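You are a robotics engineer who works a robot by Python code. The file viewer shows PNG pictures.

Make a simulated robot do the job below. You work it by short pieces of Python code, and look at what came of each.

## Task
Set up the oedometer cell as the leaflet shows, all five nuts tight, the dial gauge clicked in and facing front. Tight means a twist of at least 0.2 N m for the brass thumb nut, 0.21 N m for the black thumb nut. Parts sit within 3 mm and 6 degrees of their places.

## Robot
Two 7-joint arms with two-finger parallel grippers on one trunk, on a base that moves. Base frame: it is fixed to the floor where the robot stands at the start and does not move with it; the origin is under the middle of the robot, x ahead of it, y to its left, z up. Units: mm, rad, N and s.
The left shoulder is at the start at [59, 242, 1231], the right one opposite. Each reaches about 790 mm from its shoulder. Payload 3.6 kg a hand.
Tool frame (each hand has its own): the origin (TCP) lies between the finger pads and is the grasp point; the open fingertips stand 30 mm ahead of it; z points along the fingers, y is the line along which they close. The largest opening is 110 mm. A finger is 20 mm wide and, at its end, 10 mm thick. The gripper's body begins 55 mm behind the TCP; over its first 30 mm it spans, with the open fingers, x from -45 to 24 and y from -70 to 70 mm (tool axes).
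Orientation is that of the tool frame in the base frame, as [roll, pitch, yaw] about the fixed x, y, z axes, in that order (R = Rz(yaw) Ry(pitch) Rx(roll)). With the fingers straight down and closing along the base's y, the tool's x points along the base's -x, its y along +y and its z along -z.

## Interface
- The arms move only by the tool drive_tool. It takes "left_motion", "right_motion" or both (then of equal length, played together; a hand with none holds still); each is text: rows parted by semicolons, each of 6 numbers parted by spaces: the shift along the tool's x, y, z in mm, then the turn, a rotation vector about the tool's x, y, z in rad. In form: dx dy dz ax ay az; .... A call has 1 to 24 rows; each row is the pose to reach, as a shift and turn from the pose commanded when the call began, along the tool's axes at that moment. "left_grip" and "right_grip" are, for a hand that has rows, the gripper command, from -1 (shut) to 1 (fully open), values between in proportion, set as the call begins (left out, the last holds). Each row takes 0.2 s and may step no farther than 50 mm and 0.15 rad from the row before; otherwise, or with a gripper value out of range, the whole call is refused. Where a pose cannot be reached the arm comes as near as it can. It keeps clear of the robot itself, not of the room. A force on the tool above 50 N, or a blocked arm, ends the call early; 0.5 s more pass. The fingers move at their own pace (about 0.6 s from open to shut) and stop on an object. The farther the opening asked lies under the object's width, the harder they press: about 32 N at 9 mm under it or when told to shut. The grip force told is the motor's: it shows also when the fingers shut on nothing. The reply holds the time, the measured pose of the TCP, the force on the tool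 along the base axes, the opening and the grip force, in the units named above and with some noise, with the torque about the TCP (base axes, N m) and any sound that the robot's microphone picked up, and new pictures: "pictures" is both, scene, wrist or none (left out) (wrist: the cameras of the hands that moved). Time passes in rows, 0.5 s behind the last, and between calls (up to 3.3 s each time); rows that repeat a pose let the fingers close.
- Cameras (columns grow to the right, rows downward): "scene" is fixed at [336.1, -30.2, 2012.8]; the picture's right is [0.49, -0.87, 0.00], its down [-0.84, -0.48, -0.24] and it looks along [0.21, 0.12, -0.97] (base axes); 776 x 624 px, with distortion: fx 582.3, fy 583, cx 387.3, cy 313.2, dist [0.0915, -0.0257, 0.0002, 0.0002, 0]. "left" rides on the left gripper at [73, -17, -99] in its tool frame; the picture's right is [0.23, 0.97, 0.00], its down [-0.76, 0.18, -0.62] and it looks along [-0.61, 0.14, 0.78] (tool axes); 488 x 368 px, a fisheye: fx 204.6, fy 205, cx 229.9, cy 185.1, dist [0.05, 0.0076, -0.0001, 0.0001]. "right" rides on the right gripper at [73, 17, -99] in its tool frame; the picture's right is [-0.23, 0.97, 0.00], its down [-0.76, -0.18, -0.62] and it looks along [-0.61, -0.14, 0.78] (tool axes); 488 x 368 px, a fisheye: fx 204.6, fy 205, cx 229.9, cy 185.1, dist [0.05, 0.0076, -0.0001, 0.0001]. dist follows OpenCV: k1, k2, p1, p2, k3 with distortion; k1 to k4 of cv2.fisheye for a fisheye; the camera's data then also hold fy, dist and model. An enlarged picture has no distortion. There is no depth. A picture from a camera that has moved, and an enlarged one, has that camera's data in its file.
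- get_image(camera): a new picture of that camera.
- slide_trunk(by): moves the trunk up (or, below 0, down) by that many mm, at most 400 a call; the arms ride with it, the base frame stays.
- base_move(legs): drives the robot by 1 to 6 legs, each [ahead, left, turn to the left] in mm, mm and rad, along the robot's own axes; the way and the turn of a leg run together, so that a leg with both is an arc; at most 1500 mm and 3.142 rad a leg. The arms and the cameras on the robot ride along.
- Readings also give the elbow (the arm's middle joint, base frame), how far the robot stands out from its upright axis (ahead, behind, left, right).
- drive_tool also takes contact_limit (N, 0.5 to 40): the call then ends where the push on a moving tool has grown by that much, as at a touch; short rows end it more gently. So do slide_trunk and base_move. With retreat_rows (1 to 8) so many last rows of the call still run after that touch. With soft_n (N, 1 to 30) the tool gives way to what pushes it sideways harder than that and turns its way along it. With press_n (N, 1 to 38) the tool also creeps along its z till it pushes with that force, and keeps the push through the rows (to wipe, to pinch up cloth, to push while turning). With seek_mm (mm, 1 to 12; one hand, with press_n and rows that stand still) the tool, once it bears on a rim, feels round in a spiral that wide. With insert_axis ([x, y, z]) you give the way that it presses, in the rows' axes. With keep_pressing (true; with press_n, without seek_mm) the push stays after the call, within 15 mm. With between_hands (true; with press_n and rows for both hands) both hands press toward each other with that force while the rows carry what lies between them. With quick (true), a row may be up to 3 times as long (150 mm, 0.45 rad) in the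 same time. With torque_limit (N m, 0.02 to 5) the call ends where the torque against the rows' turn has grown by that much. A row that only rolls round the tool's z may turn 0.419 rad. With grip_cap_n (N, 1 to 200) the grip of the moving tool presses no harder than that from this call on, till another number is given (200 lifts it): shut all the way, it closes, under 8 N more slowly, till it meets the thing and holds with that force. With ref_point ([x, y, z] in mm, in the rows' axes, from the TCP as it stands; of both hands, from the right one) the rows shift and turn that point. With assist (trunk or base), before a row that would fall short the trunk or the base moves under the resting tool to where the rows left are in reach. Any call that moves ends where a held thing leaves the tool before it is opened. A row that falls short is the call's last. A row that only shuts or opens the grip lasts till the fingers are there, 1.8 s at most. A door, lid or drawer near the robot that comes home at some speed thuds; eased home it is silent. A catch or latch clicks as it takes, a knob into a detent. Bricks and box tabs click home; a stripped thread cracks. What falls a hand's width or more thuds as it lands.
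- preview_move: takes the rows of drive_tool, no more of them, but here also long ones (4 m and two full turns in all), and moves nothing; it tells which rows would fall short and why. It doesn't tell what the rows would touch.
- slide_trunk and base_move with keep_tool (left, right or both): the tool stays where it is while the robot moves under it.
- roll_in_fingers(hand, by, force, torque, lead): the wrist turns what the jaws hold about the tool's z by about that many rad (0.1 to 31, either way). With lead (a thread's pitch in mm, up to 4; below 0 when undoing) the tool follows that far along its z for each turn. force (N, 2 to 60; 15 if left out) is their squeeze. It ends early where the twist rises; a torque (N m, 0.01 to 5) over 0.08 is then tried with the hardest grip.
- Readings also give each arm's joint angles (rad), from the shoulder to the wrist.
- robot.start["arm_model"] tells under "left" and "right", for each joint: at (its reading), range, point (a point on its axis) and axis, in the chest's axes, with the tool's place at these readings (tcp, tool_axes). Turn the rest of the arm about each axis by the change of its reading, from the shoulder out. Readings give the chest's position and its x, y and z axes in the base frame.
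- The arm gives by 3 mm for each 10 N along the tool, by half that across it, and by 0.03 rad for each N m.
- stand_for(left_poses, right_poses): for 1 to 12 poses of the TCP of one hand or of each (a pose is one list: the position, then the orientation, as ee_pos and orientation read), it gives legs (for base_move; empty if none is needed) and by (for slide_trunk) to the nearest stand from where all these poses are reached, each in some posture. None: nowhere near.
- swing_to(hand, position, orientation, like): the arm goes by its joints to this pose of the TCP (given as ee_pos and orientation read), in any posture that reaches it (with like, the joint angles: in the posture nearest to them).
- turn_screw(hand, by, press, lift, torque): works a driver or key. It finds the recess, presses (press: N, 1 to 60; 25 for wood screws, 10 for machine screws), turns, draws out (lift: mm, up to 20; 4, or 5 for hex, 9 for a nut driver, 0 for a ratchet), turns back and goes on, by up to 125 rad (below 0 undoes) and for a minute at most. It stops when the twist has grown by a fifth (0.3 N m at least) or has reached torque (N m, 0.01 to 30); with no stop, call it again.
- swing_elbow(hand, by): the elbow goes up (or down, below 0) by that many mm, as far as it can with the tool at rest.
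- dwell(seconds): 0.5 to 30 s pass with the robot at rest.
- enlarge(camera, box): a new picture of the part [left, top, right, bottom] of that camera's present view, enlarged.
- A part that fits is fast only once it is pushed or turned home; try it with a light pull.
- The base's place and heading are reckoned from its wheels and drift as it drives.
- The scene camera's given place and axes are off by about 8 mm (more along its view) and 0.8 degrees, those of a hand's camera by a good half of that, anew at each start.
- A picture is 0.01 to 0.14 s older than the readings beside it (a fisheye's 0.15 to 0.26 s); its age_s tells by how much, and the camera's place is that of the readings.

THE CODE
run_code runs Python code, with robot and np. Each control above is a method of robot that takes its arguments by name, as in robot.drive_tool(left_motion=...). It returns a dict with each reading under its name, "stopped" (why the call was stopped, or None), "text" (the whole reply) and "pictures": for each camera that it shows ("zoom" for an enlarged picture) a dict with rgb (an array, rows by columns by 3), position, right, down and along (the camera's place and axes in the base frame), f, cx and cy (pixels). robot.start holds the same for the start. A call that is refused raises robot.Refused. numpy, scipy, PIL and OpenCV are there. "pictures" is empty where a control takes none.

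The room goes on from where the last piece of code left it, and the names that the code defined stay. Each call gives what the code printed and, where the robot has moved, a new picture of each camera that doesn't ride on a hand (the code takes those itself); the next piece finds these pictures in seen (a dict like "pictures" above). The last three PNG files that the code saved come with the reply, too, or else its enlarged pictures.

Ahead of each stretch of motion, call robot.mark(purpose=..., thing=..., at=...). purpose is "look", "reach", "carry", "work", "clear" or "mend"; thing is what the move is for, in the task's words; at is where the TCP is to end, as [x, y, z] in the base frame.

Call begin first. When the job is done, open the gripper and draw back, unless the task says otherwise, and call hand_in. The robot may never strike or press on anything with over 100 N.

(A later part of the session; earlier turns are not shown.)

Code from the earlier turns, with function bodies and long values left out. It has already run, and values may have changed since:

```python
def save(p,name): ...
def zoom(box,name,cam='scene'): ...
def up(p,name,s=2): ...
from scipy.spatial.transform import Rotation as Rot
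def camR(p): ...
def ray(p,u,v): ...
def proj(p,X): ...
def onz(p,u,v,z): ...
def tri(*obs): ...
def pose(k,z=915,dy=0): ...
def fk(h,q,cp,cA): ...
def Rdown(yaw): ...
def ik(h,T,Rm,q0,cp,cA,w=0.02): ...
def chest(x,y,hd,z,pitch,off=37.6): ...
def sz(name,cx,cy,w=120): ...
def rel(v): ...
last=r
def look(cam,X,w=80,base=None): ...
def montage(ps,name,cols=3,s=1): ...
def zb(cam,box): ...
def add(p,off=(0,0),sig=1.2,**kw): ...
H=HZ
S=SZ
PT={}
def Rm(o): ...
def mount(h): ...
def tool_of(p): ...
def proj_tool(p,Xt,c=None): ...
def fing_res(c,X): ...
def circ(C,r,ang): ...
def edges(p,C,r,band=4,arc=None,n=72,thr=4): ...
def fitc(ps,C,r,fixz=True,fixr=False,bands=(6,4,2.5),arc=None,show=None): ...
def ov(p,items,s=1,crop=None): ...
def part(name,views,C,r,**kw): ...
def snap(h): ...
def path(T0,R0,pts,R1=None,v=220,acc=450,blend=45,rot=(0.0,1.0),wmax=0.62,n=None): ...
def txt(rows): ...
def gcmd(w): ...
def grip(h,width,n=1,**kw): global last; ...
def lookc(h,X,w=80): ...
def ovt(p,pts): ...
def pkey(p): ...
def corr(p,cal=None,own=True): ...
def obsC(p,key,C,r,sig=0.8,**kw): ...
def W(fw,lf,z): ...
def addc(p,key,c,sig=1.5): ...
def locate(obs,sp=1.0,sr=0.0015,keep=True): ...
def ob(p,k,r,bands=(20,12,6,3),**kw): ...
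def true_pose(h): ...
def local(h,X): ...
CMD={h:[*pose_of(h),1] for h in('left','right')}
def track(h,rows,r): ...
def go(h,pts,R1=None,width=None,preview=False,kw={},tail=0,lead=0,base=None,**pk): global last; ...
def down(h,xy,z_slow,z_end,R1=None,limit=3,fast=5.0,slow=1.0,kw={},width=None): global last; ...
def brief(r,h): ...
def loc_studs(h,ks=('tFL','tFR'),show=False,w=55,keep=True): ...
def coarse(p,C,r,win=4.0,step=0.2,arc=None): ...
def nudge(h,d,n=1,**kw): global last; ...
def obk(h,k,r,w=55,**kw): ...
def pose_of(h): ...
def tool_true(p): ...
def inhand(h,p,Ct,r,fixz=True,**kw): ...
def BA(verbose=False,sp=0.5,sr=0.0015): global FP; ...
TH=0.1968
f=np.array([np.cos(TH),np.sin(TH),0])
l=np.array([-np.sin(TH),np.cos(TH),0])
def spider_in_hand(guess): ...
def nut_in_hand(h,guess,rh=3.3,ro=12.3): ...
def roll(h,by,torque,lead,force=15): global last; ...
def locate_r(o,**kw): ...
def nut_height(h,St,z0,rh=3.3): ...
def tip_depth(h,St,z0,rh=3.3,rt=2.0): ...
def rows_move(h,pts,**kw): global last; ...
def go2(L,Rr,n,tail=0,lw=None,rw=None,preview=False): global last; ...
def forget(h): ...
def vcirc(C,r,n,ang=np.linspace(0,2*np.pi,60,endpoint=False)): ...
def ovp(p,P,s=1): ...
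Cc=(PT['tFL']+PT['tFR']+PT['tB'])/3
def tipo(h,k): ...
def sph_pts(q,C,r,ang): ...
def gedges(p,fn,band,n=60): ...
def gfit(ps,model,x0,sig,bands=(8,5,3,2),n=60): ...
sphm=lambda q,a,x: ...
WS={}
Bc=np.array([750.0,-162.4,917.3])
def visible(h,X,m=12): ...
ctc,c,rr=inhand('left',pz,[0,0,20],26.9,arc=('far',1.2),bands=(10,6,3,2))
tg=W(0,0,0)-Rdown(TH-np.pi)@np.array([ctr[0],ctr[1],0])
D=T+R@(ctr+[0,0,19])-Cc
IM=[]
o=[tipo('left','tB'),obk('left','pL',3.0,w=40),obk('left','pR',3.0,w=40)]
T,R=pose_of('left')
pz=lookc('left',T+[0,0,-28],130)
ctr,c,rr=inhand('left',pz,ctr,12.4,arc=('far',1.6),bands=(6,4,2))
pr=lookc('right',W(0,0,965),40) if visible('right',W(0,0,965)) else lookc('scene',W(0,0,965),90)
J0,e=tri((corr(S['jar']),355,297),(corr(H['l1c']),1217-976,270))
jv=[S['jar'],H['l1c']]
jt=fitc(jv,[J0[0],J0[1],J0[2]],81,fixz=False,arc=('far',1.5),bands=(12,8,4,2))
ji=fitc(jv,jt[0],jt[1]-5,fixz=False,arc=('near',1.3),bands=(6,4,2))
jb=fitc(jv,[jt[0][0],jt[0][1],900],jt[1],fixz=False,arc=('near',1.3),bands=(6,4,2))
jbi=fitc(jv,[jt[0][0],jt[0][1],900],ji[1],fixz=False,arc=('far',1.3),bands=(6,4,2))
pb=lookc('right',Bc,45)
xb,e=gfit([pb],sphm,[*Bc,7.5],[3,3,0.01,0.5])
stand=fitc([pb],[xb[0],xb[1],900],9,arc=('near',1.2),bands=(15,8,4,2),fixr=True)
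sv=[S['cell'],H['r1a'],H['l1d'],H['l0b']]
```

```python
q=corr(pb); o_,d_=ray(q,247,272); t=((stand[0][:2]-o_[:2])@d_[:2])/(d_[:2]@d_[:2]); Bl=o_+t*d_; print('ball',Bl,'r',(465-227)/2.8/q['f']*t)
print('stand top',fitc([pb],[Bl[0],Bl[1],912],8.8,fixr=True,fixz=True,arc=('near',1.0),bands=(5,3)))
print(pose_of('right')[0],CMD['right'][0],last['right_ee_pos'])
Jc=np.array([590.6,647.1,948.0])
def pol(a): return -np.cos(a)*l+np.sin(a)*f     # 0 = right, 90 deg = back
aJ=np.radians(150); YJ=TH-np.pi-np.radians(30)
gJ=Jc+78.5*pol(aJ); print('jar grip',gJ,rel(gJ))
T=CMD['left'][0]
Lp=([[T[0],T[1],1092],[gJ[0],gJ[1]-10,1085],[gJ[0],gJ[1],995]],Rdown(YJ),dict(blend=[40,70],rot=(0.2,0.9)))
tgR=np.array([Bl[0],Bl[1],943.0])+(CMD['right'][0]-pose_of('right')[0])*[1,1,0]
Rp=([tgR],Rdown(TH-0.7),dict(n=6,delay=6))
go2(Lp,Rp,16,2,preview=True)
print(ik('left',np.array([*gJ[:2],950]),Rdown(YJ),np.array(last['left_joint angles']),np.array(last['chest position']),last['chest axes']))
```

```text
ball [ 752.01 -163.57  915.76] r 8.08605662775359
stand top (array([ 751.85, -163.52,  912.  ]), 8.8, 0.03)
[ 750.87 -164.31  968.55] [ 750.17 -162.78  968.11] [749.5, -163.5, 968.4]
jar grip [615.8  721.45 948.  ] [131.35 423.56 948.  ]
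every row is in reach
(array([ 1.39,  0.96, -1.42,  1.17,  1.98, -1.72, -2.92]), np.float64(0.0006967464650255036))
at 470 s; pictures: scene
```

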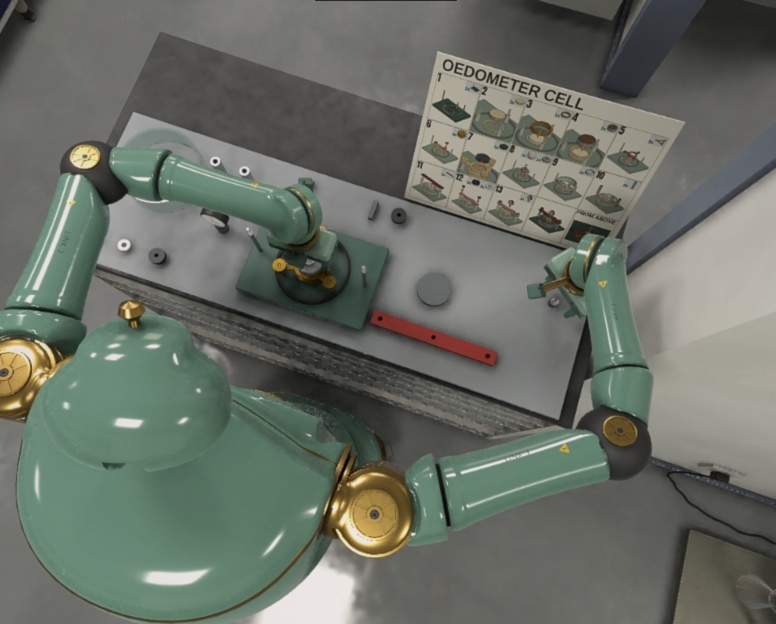

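```python
YJ=TH-np.pi/2; gJ=Jc-78.5*f
robot.mark(purpose='clear',thing='loading cap',at=W(0,0,1090).tolist())
grip('left',67)
T=CMD['left'][0]
Lp=([[T[0],T[1],1095],[gJ[0],gJ[1]-10,1085],[gJ[0],gJ[1],998]],Rdown(YJ),dict(blend=[40,70],rot=(0.08,0.97)))
tgR=np.array([Bl[0],Bl[1],943.0])+(CMD['right'][0]-pose_of('right')[0])*[1,1,0]
Rp=([tgR],Rdown(TH-0.7),dict(n=6,delay=8))
go2(Lp,Rp,16,2,preview=True)
robot.mark(purpose='reach',thing='steel ball',at=[float(Bl[0]),float(Bl[1]),943])
go2(Lp,Rp,16,2,rw=27)
T,R=pose_of('right'); pb=lookc('right',Bl,50)
st2=fitc([pb],[Bl[0],Bl[1],900],9,arc=('near',1.2),bands=(15,8,4,2),fixr=True); print('stand foot',st2,'in tool',R.T@(st2[0]-T))
sc=lookc('scene',W(0,0,965),100)
montage([ov(pb,[st2[:2]]),sc],'m1.png'); up(snap('left'),'w.png')
```

```text
t 470.4 stopped:  | pos [570.7, 281.0, 993.5] F [-0.5, -0.3, 0.3] M [0.01, 0.0, -0.03] grip 67.1 0.1
   q [1.602, 0.305, -1.655, 1.799, 2.037, -1.787, -1.068] elbow [470.4, 550.4, 1211.9] chest [209.0, 186.9, 1237.8]
   > left_mean force: [0.3, 0.15, -0.55]
every row is in reach
t 474.0 stopped:  | pos [513.8, 633.2, 997.9] F [-0.1, -0.3, -0.1] M [-0.01, -0.01, -0.01] grip 67.1 0.0
   q [1.775, 1.26, -1.845, 1.922, 2.037, -1.665, -0.394] elbow [247.1, 732.3, 1240.4] chest [208.9, 187.1, 1237.8]
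   > left_mean force: [0.48, -0.23, -0.3]
   left at [513.   632.44 996.97] err [-0.61  0.69 -1.03] rot [ 2.95 -2.41  3.07]
t 474.0 stopped:  | pos [750.5, -163.9, 942.1] F [-0.3, -0.2, -0.2] M [0.0, 0.0, 0.01] grip 27.5 0.1
   q [1.714, 1.037, -1.974, 1.354, -1.883, 1.443, -2.573] elbow [497.8, -262.8, 1231.4] chest [208.9, 187.1, 1237.8]
   > right_mean force: [-0.14, 0.01, -0.53]
   right at [ 750.71 -162.34  943.34] err [-0.49 -0.3   0.34] rot [-1.66  7.9   2.  ]
stand foot (array([ 750.51, -162.25,  900.  ]), 9.0, 0.02) in tool [-0.05  0.2  43.34]
at 474 s; pictures: scene, m1.png, w.png
```

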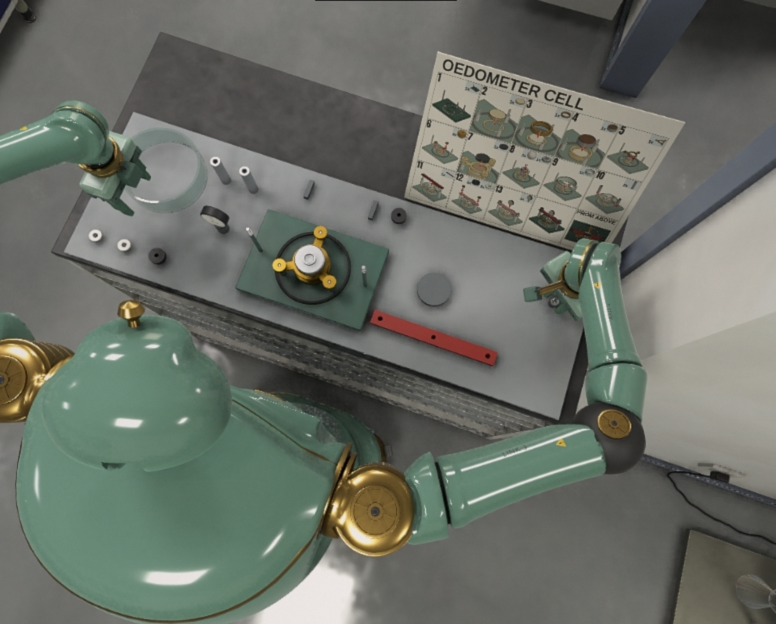

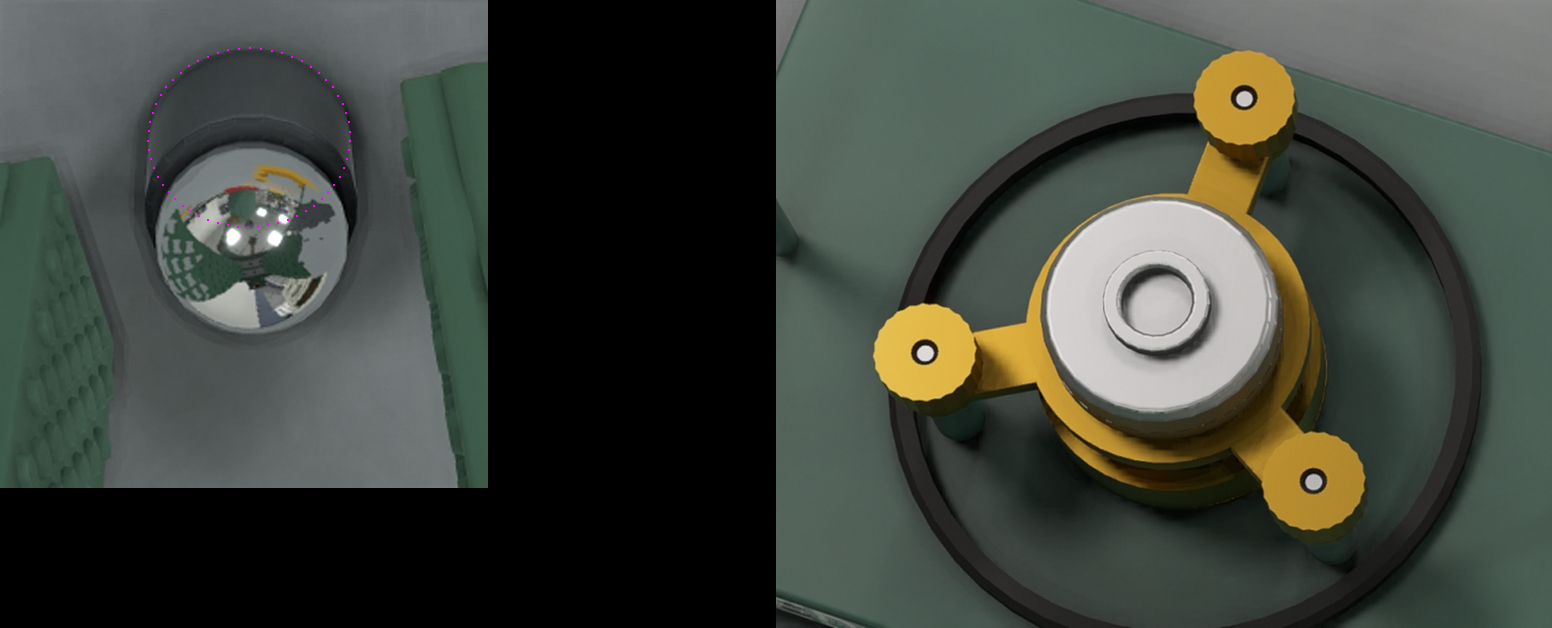

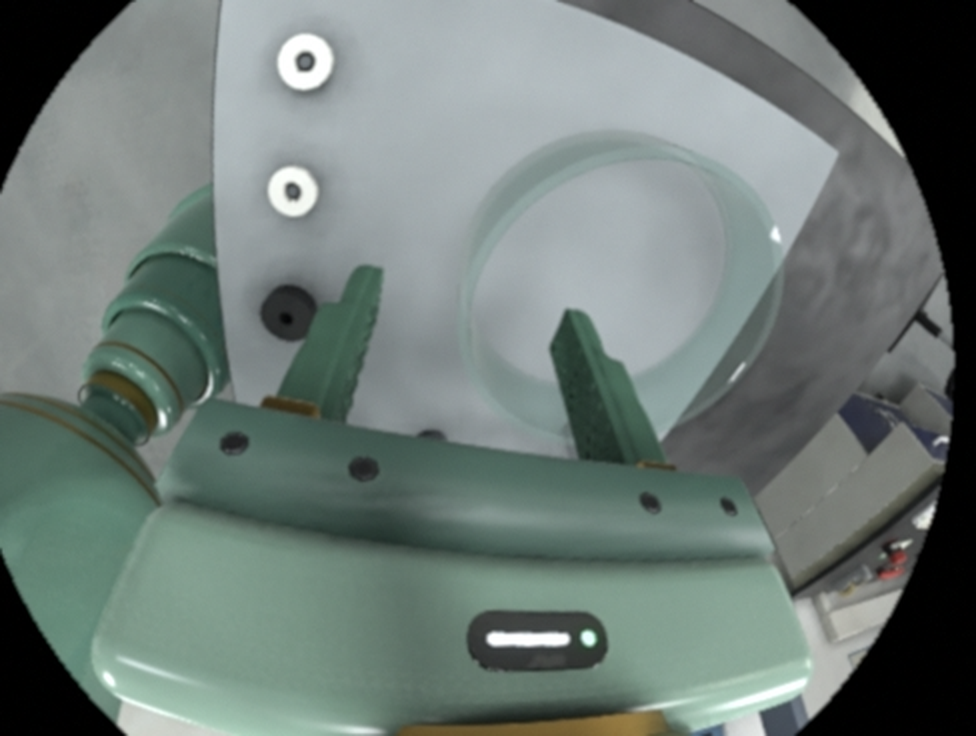

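```python
q=corr(pb); o_,d_=ray(q,252.5,238); Bw=o_+d_*8*np.sqrt(1+(q['f']/96.3)**2); print('ball in tool',R.T@(Bw-T))
pj=lookc('left',Jc+[0,0,-10],190)
jt=fitc([pj],Jc,81,fixr=True,arc=('far',1.5),bands=(8,4,2)); ji=fitc([pj],Jc,76,fixr=True,arc=('near',1.3),bands=(6,4,2)); jb=fitc([pj],[*Jc[:2],900],76,fixr=True,arc=('far',1.3),bands=(6,4,2)); print(jt,ji,jb)
grip('right',0,grip_cap_n=14)
T,R=pose_of('right'); pb=lookc('right',Bw,50)
montage([pb,ov(pj,[jt[:2],ji[:2],jb[:2]])],'m1.png',s=1.4)
```

```text
ball in tool [-0.39  0.13 27.71]
(array([590.17, 646.34, 948.  ]), 81.0, 0.03) (array([589.86, 646.76, 948.  ]), 76.0, 0.15) (array([588.96, 646.85, 900.  ]), 76.0, 0.17)
t 475.1 stopped:  | pos [750.5, -164.1, 942.3] F [3.5, -0.3, 1.4] M [-0.08, -0.1, -0.01] grip 14.9 12.0
   q [1.712, 1.044, -1.972, 1.363, -1.885, 1.436, -2.567] elbow [496.9, -263.1, 1230.9] chest [209.0, 187.2, 1237.8]
   > right_mean force: [0.03, 0.2, 0.04]
at 475 s; pictures: scene, m1.png
```

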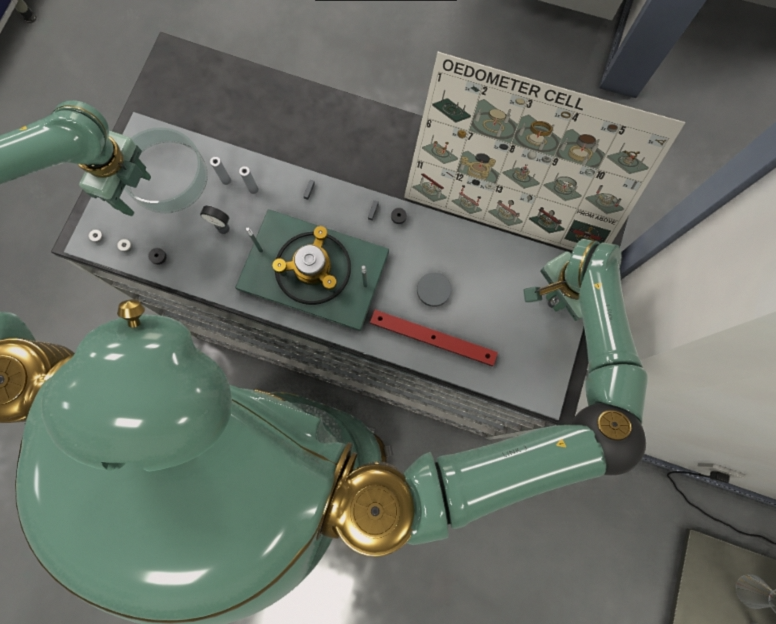

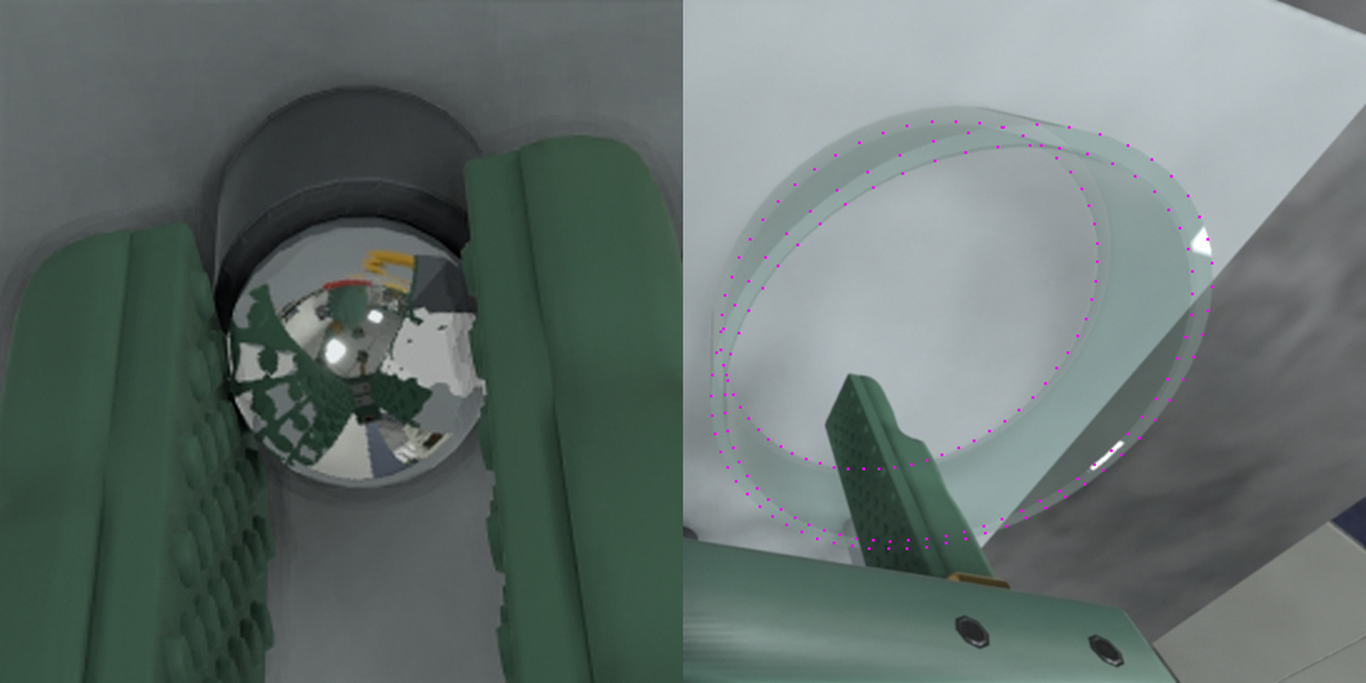

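```python
T,_=pose_of('right'); Sc=np.array([570.3,280.9,977.4]); cbl=np.array([-0.3,0,27.4]); tg=Sc-Rdown(TH)@[cbl[0],0,0]
robot.mark(purpose='carry',thing='steel ball',at=[float(tg[0]),float(tg[1]),1008.7])
go('right',[[T[0],T[1],1085],[tg[0],tg[1],1092],[tg[0],tg[1],1026]],Rdown(TH),blend=[100,30],tail=2,v=200,acc=350,rot=(0.15,0.85))
IM=[]
o=[tipo('right','tFL'),tipo('right','tFR'),obk('right','pL',3.0,w=40)]
locate_r(o)
T,R=pose_of('right'); pz=lookc('right',T+[0,0,-36],60)
cr=fitc([pz],Sc,12.4,fixr=True,arc=('near',1.2),bands=(6,4,2)); print('seat',cr,T)
montage([ovp(pz,np.vstack([circ(cr[0],12.4,np.linspace(0,6.28,50)),sph_pts(corr(pz),T+R@cbl,8,np.linspace(0,6.28,40))]))],'m1.png',s=1.4)
```

```text
t 479.4 stopped:  | pos [568.9, 280.6, 1025.4] F [0.0, -0.2, -0.4] M [0.02, 0.01, 0.0] grip 14.8 12.2
   q [1.817, 0.138, -1.798, 1.693, -1.937, 1.618, -2.108] elbow [580.0, -0.0, 1275.6] chest [208.3, 187.1, 1239.3]
   > right_mean force: [-0.06, 0.02, -0.21]
   21 rows; at [ 568.73  279.83 1024.91] err [-1.28 -1.01 -1.09] rot err mrad [-4.27 -0.04  1.91] meas-cmd [-1.02 -0.81 -0.87]
   tFL [ 0.47 -0.82  0.  ] 2.0 0.02
   tFR [ 0.47 -0.57  0.  ] 2.0 0.0
   pL [ 0.45 -0.9   0.  ] 2.97 0.01
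  locate [-0.56  0.74  0.21] [-0.23 -0.   -0.1 ] res mm [ 0.07  0.03 -0.04  0.   -0.02 -0.03]
seat (array([569.47, 281.21, 977.4 ]), 12.4, 0.07) [ 568.17  280.54 1025.13]
at 479 s; pictures: scene, m1.png
```

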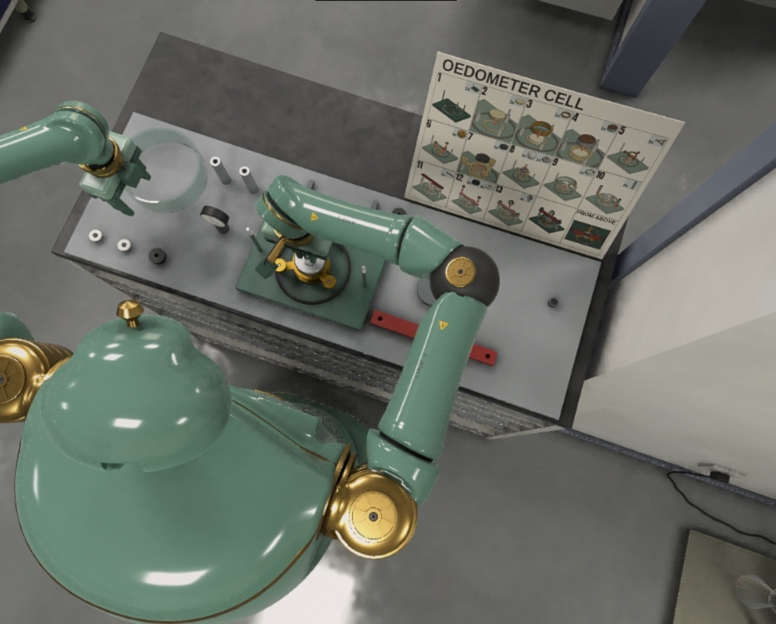

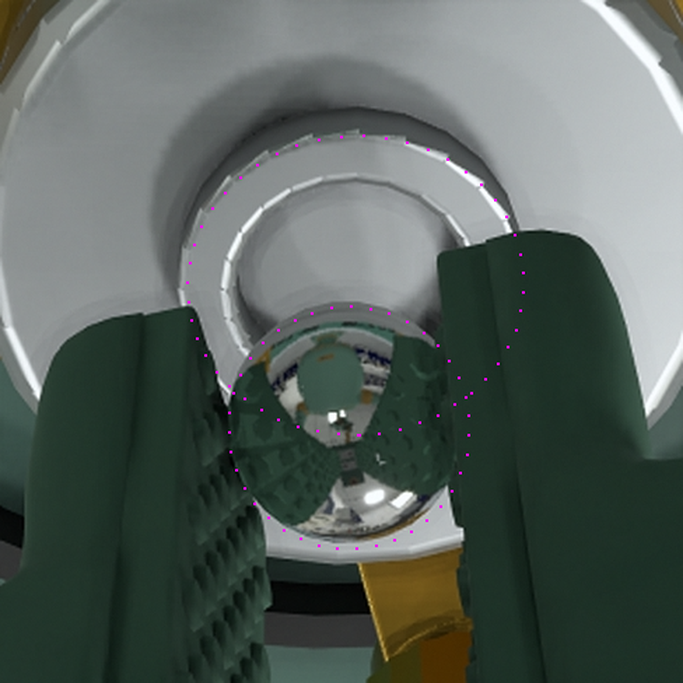

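```python
down('right',T+[1.65,0.25,0],1014,1004,Rdown(TH),limit=2.5,fast=3.0,slow=0.8)
IM=[]
o=[tipo('right','tFL'),tipo('right','tFR'),obk('right','pL',3.0,w=40)]
locate_r(o)
T,R=pose_of('right'); print(T); pz=lookc('right',T+[0,0,-28],60)
montage([pz],'m1.png',s=1.4)
```

```text
t 482.6 stopped: stopped in row 13 (right hand): the force on the tool changed by as much as was asked; the commanded pose now  | pos [570.4, 279.6, 1008.8] F [-0.4, 0.0, 0.8] M [-0.01, -0.01, -0.02] grip 14.8 12.3
   q [1.787, 0.133, -1.819, 1.677, -1.955, 1.592, -2.103] elbow [580.0, 0.4, 1267.1] chest [208.1, 187.1, 1239.3]
   at [ 570.71  279.62 1008.28] xy err [ 0.89 -1.17] rot err mrad [-5.14 -0.84  1.53]
   tFL [-0.04 -1.02  0.  ] 2.0 0.02
   tFR [ 0.01 -0.77  0.  ] 2.0 0.0
   pL [-0.12 -1.1   0.  ] 2.97 0.01
  locate [-0.04  0.93  0.19] [-0.14  0.13 -0.54] res mm [ 0.08  0.02 -0.04 -0.   -0.02 -0.01]
[ 570.65  280.5  1008.45]
at 483 s; pictures: scene, m1.png
```

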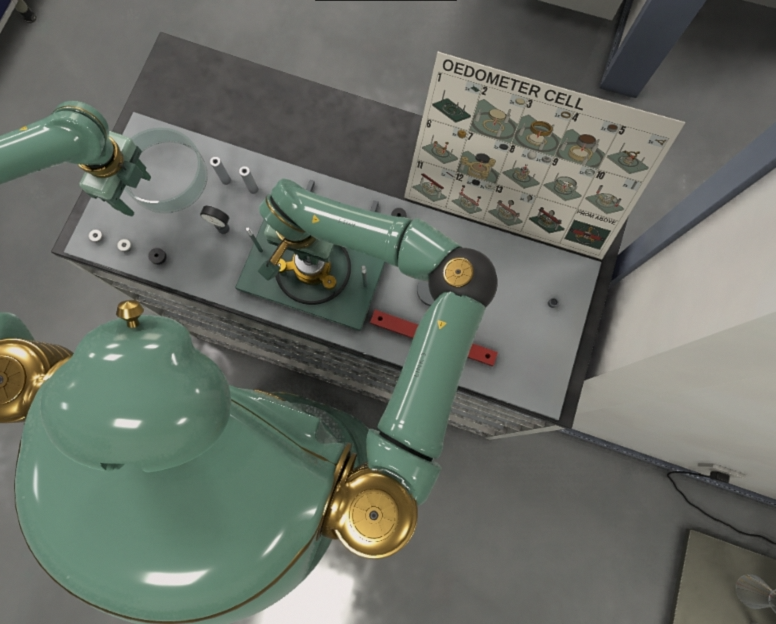

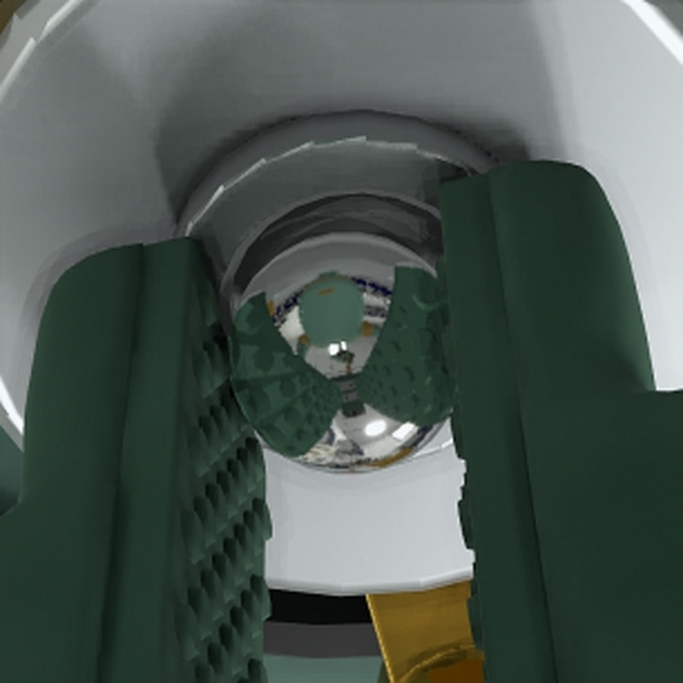

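```python
robot.mark(purpose='clear',thing='steel ball',at=W(-52,-320,1010).tolist())
grip('right',27)
Jl=np.array([589.9,646.6,948.0]); gJ=Jl-78.5*f
Tm=pose_of('left')[0]; tgL=np.array([gJ[0],gJ[1],946.0])+(CMD['left'][0]-Tm)*[1,1,0]; print(Tm,CMD['left'][0],tgL)
T=CMD['right'][0]
Rp=([[T[0],T[1],1092],W(-52,-310,1090),W(-52,-320,1010)],Rdown(TH-np.pi/2),dict(blend=[40,70],rot=(0.1,1.0)))
Lp=([tgL],Rdown(YJ),dict(n=7,delay=8))
go2(Lp,Rp,15,1,preview=True)
robot.mark(purpose='reach',thing='clear cylinder',at=[float(gJ[0]),float(gJ[1]),946])
go2(Lp,Rp,15,1,lw=22)
sc=lookc('scene',W(0,0,975),90); save(sc,'m2.png'); up(snap('left'),'w.png')
```

```text
t 483.4 stopped:  | pos [570.4, 279.7, 1008.8] F [0.2, 0.0, 0.7] M [-0.02, -0.03, 0.01] grip 26.7 0.1
   q [1.787, 0.131, -1.819, 1.676, -1.955, 1.592, -2.103] elbow [580.0, 0.4, 1267.1] chest [208.2, 187.1, 1239.3]
   > right_mean force: [-0.19, -0.1, 0.39]
[512.82 632.1  997.11] [513.49 631.89 997.79] [513.58 631.04 946.  ]
every row is in reach
t 487.1 stopped:  | pos [514.2, 631.7, 947.9] F [0.9, -0.1, 0.4] M [0.01, 0.02, -0.03] grip 21.8 0.2
   q [1.642, 1.225, -1.859, 1.876, 1.901, -1.51, -0.452] elbow [256.1, 732.3, 1225.7] chest [208.1, 186.9, 1239.3]
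   left at [512.86 630.37 945.88] err [-0.73 -0.67 -0.12] rot [ 1.89 -0.32  1.05]
t 487.1 stopped:  | pos [580.6, -45.0, 1010.5] F [0.4, 0.3, 0.0] M [-0.02, -0.01, 0.05] grip 26.7 0.1
   q [1.827, 1.22, -1.878, 2.248, -2.145, 1.696, -1.073] elbow [454.0, -301.6, 1250.2] chest [208.1, 186.9, 1239.3]
   right at [ 580.65  -42.8  1011.3 ] err [-0.73  0.81  1.3 ] rot [0.24 5.79 1.43]
at 487 s; pictures: scene, m2.png, w.png
```

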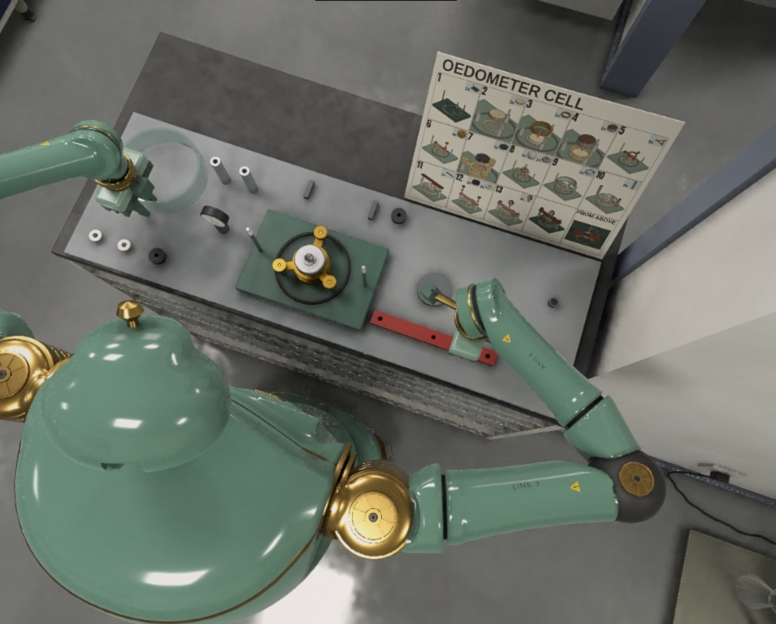

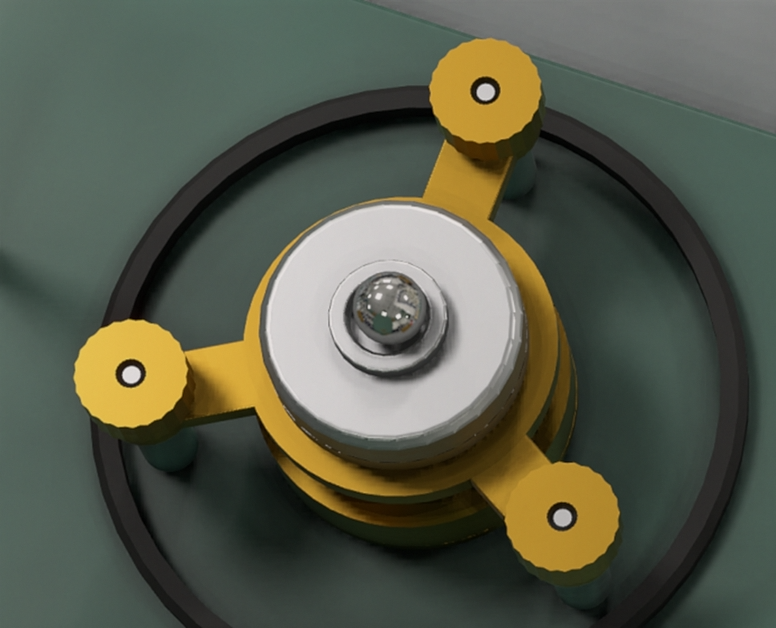

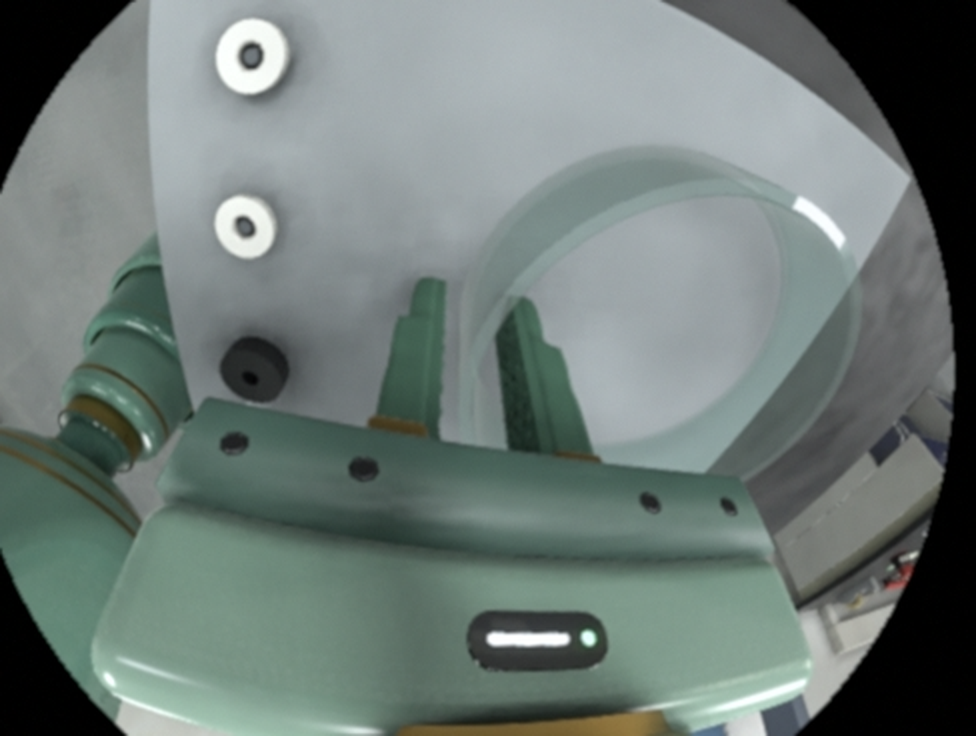

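```python
grip('left',0,grip_cap_n=200)
def ring_model(specs):
    def m(q,a,x):
        i=(a//10).astype(int); an=a-10*i; sp=np.array(specs)[i]
        Pl=np.c_[sp[:,0]*np.cos(an),sp[:,0]*np.sin(an),sp[:,1]]
        return x[:3]+Pl@Rot.from_rotvec([x[3],x[4],0]).as_matrix().T
    return m
JS=[(81,0),(76,0),(81,-48),(76,-48)]
def jar_fit(ps,C,tilt=(0,0),arcs=None,sig=(3,3,3,.02,.02),bands=(6,4,3,2)):
    an=np.linspace(0.01,6.27,50); n=np.concatenate([an+10*i for i in range(4)])
    x,e=gfit(ps,ring_model(JS),[*C,*tilt],sig,bands=bands,n=n)
    bot=x[:3]+Rot.from_rotvec([x[3],x[4],0]).apply([0,0,-48]); print('jar top',x[:3],'tilt mrad',x[3:]*1000,'bottom',bot,e)
    for p in ps: IM.append(ovp(p,ring_model(JS)(None,n,x)))
    return x,bot
IM=[]; o=[obk('left','bn1',4.3,w=35)]; PT['W1']=WS['w1'][0]; PT['W2']=WS['w2'][0]
o+=[obk('left','W1',11.95,w=45,arc=('far',1.6)),obk('left','W2',11.95,w=45,arc=('far',1.6))]; locate(o,keep=False); IM=[]
T,R=pose_of('left'); pj=zb('left',[215,55,435,250]); sj=lookc('scene',Jc-[0,0,20],130)
xj,bot=jar_fit([pj],Jc); jt_=R.T@(xj[:3]-T); jb_=R.T@(bot-T); print('in hand',jt_,jb_)
montage(IM,'m1.png',s=1.5)
```

```text
t 487.6 stopped:  | pos [514.5, 631.7, 947.6] F [-0.1, -0.3, 0.7] M [0.12, 0.05, 0.0] grip 5.3 32.2
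   q [1.642, 1.225, -1.859, 1.874, 1.901, -1.51, -0.454] elbow [256.1, 732.3, 1225.7] chest [208.1, 186.9, 1239.3]
   > left_mean force: [-0.25, 0.1, 0.22]
   bn1 [-1.09 -1.94  0.  ] 4.29 0.03
   W1 [-0.87 -2.19  0.  ] 11.94 0.02
   W2 [-1.04 -1.88  0.  ] 11.89 0.02
  locate [1.14 2.02 0.59] [ 1.71 -0.06  0.46] res mm [-0.   -0.08 -0.02 -0.06  0.04  0.14]
jar top [590.84 647.38 948.32] tilt mrad [4.55 3.97] bottom [590.65 647.6  900.32] 0.27
in hand [-0.56 78.03 -2.25] [-0.46 77.88 45.75]
at 488 s; pictures: scene, m1.png
```

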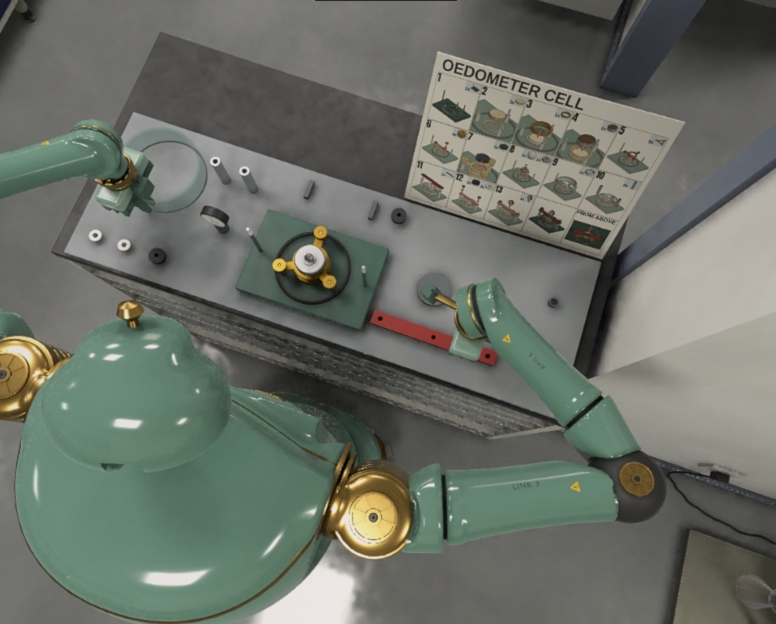

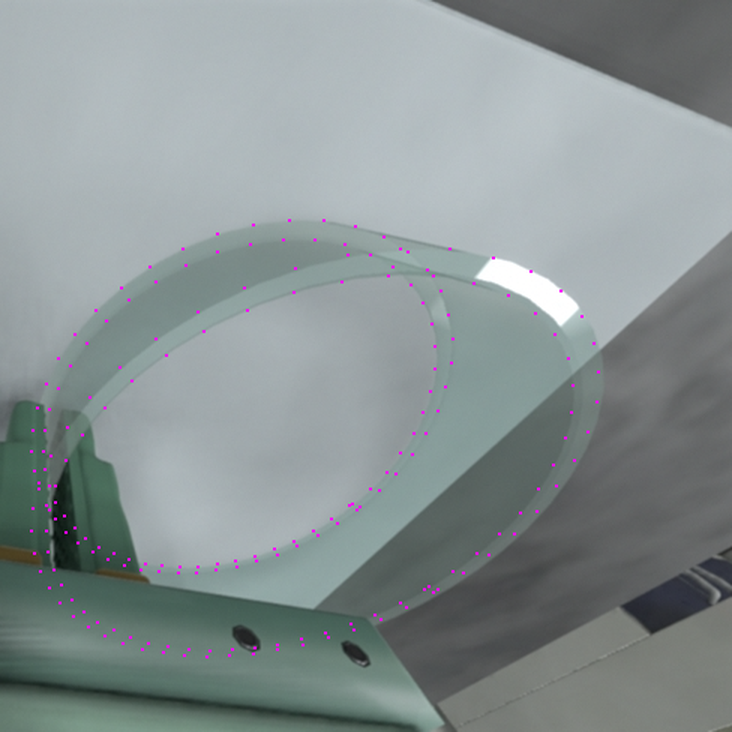

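```python
tg=W(0,0,0)-Rdown(YJ)@np.array([jb_[0],jb_[1],0])
robot.mark(purpose='carry',thing='clear cylinder',at=[float(tg[0]),float(tg[1]),966])
go('left',[[T[0],T[1],1108],[tg[0],tg[1],1108],[tg[0],tg[1],1024]],Rdown(YJ),blend=[50,25],tail=2,v=200,acc=350)
IM=[]; print({k:bool(visible('left',PT[k])) for k in('tB','tFL','tFR','pL','pR')})
o=[tipo('left','tFL'),obk('left','pL',3.0,w=40),tipo('left','tFR'),tipo('left','tB')]
up(snap('left'),'w.png'); montage(IM,'m2.png',cols=2)
pj=zb('left',[215,55,435,250]); sj=lookc('scene',W(0,0,985),130); save(sj,'m1.png')
```

```text
t 491.7 stopped:  | pos [493.4, 266.6, 1023.0] F [-0.3, 0.6, -1.9] M [0.0, 0.09, -0.02] grip 5.4 32.6
   q [1.897, 0.274, -1.857, 2.089, 2.091, -1.517, 0.653] elbow [467.7, 543.0, 1293.1] chest [207.7, 187.2, 1237.6]
   > left_mean force: [-0.05, 0.52, -1.18]
   20 rows; at [ 493.3   265.43 1023.19] err [-0.03 -0.18 -0.81] rot err mrad [ 3.3  -0.36  1.69] meas-cmd [-0.03 -0.14 -0.65]
{'tB': True, 'tFL': True, 'tFR': True, 'pL': False, 'pR': True}
   tFL [-0.   -1.18  0.  ] 2.0 0.0
   pL [ 0.04 -1.05  0.  ] 3.01 0.0
   tFR [1.74 1.51 0.  ] 2.0 0.01
   tB [ 0.64 -1.15  0.  ] 2.0 0.0
at 492 s; pictures: scene, w.png, m2.png, m1.png
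```

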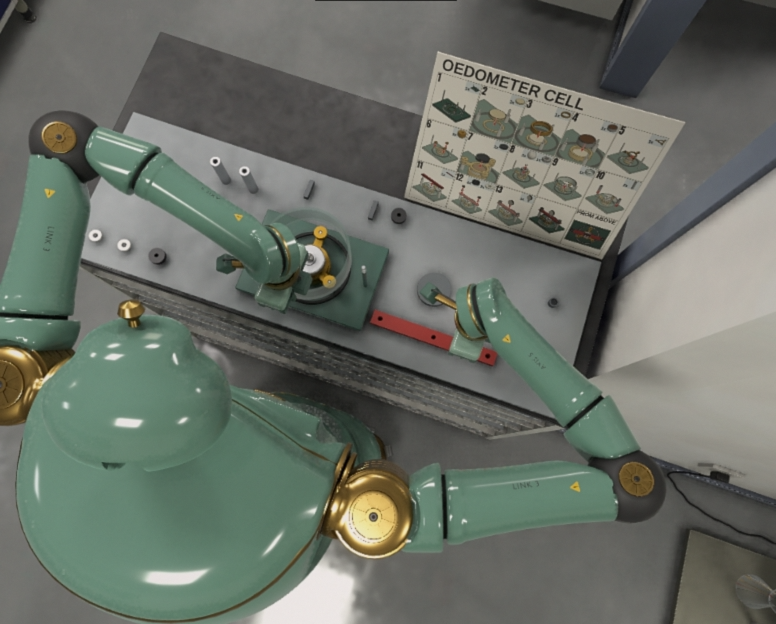

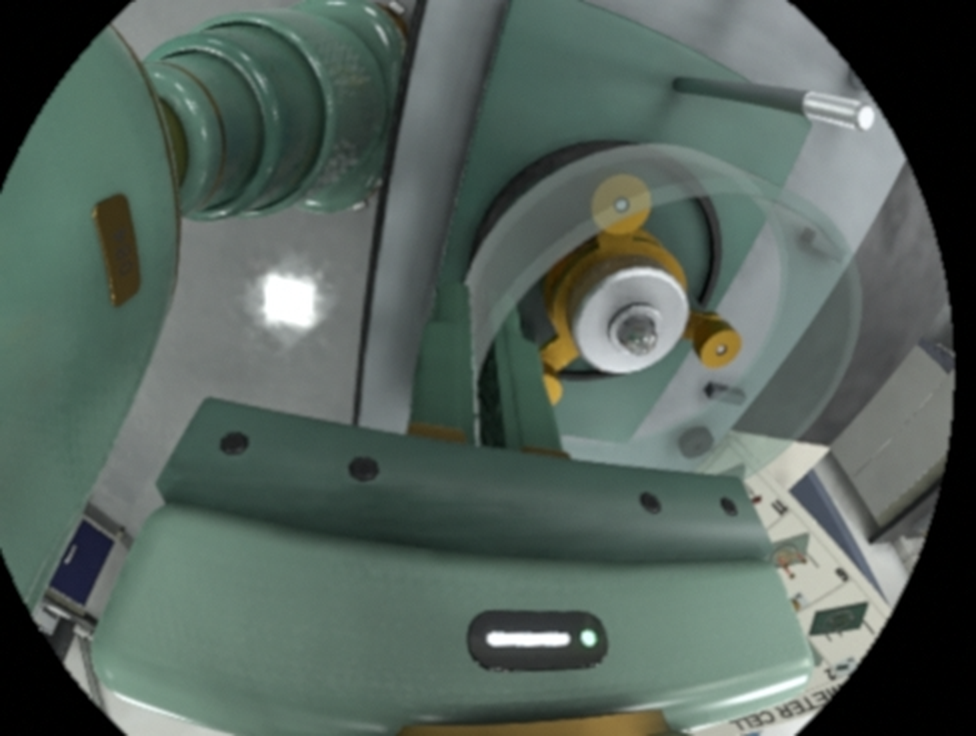

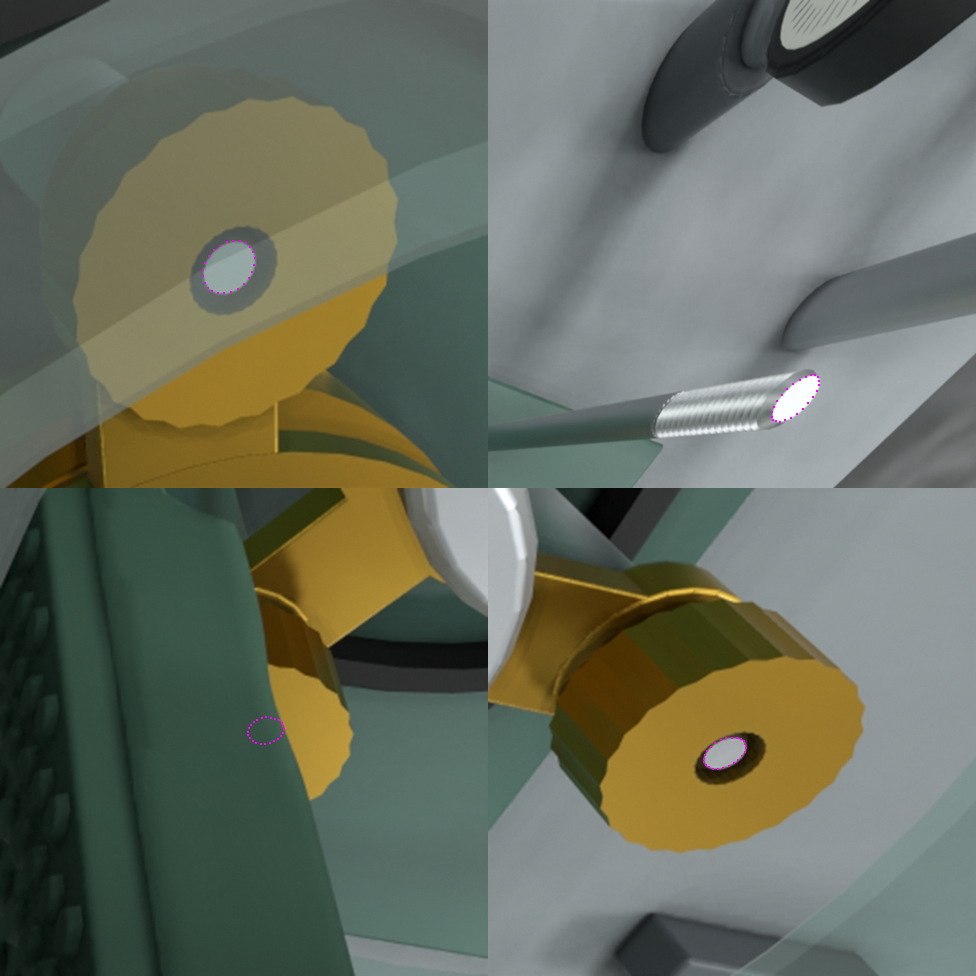

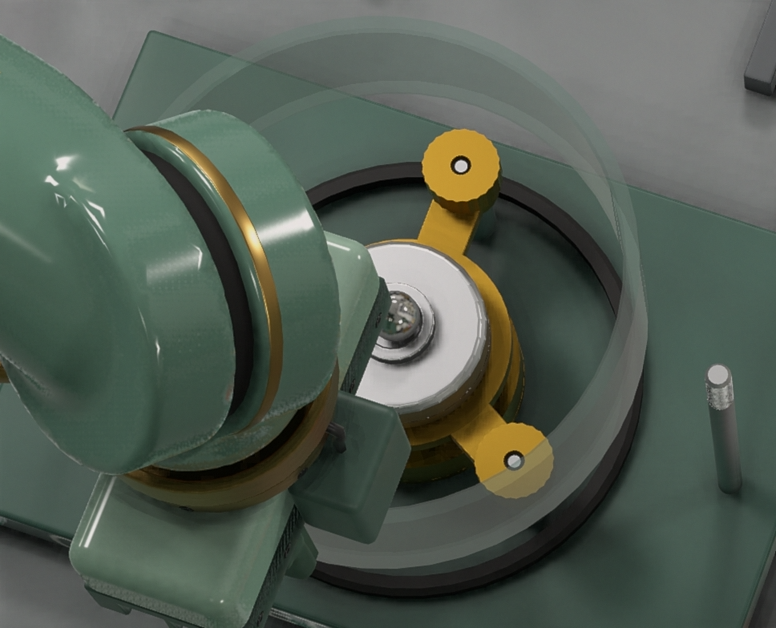

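```python
locate_r([o[0],o[1],o[3]]); T,R=pose_of('left'); IM=[]
Ct=T+R@jt_
xj,bot=jar_fit([pj,sj],Ct); print('bottom - centre',bot-Cc,'tool tilt',Rot.from_matrix(R@Rdown(YJ).T).as_rotvec()*1000)
x1,b1=jar_fit([pj],Ct); print(b1-Cc)
montage(IM[:2],'m1.png')
```

```text
locate [ 0.25  1.27 -0.03] [ 0.24  1.89 -1.47] res mm [ 0.11  0.1   0.01 -0.03 -0.12 -0.05]
jar top [ 570.42  282.16 1024.61] tilt mrad [-2.17  7.48] bottom [570.06 282.05 976.61] 0.58
bottom - centre [0.26 1.67 6.4 ] tool tilt [3.54 1.53 0.22]
jar top [ 569.58  281.59 1025.59] tilt mrad [ 1.66 12.56] bottom [568.98 281.67 977.59] 0.48
[-0.83  1.29  7.38]
at 492 s; pictures: m1.png
```

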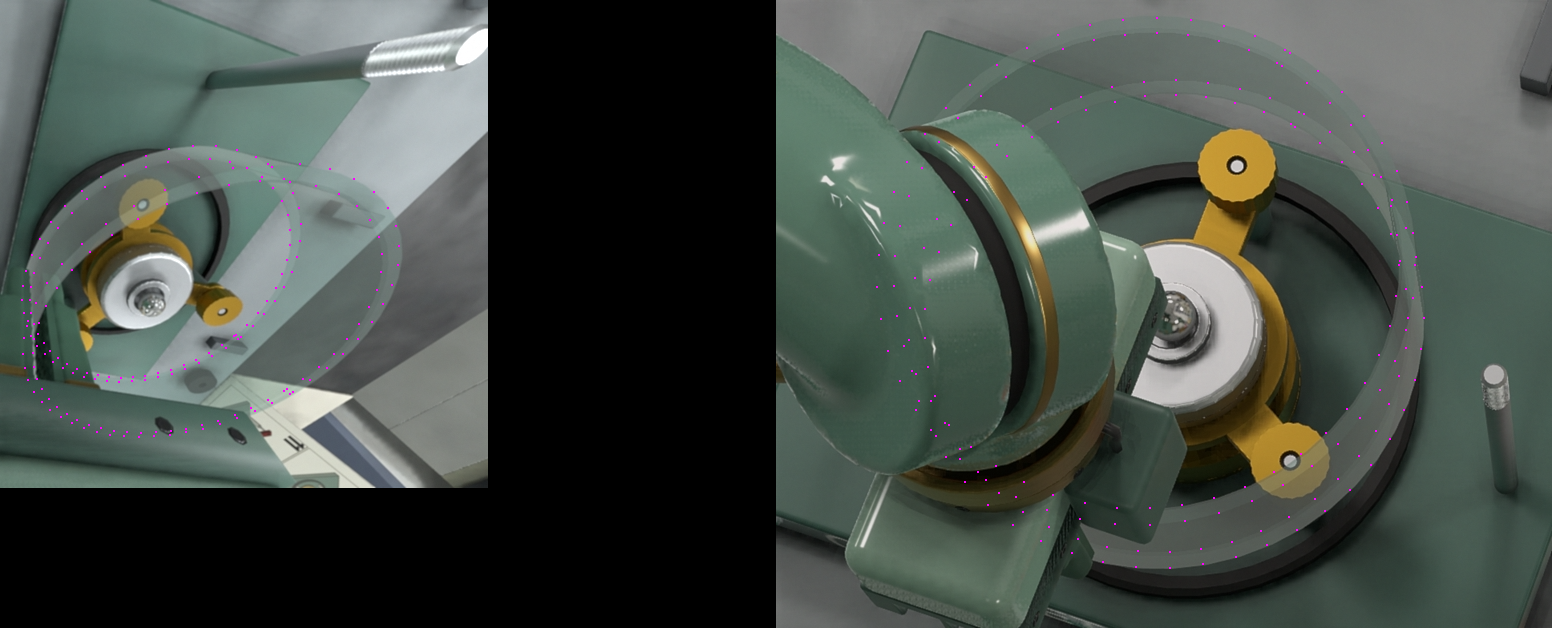

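```python
down('left',T+[0.1,-1.45,0],975,962,Rdown(YJ),limit=4,fast=5.0,slow=1.0)
IM=[]; o=[tipo('left','tFL'),tipo('left','tB')]; locate_r(o)
T,R=pose_of('left'); print(T); IM=[]
pj=zb('left',[215,55,435,250]); sj=lookc('scene',W(0,0,940),130)
xj,bot=jar_fit([pj,sj],T+R@jt_); print('bottom - centre',bot-Cc)
montage([pj,sj],'m1.png'); montage(IM,'m2.png')
```

```text
t 496.6 stopped: stopped in row 22 (left hand): the force on the tool changed by as much as was asked; the commanded pose now l | pos [494.5, 263.3, 966.8] F [-0.2, 1.0, -0.1] M [-0.04, 0.08, 0.04] grip 5.4 32.4
   q [1.77, 0.244, -1.93, 2.047, 1.918, -1.463, 0.661] elbow [476.3, 534.0, 1251.3] chest [207.5, 187.2, 1237.6]
   at [491.59 263.83 966.44] xy err [-1.78 -1.4 ] rot err mrad [ 3.76 -0.05  3.38]
   tFL [-2.58 -0.54  0.  ] 2.0 0.01
   tB [-2.44 -0.28  0.  ] 2.0 0.0
  locate [2.49 0.61 0.14] [ 0.46  0.39 -1.97] res mm [ 0.09 -0.01 -0.06  0.01]
[493.91 264.42 966.54]
jar top [570.9  279.45 969.1 ] tilt mrad [ 0.3  -1.92] bottom [570.99 279.47 921.1 ] 0.66
bottom - centre [  1.19  -0.91 -49.1 ]
at 497 s; pictures: scene, m1.png, m2.png
```

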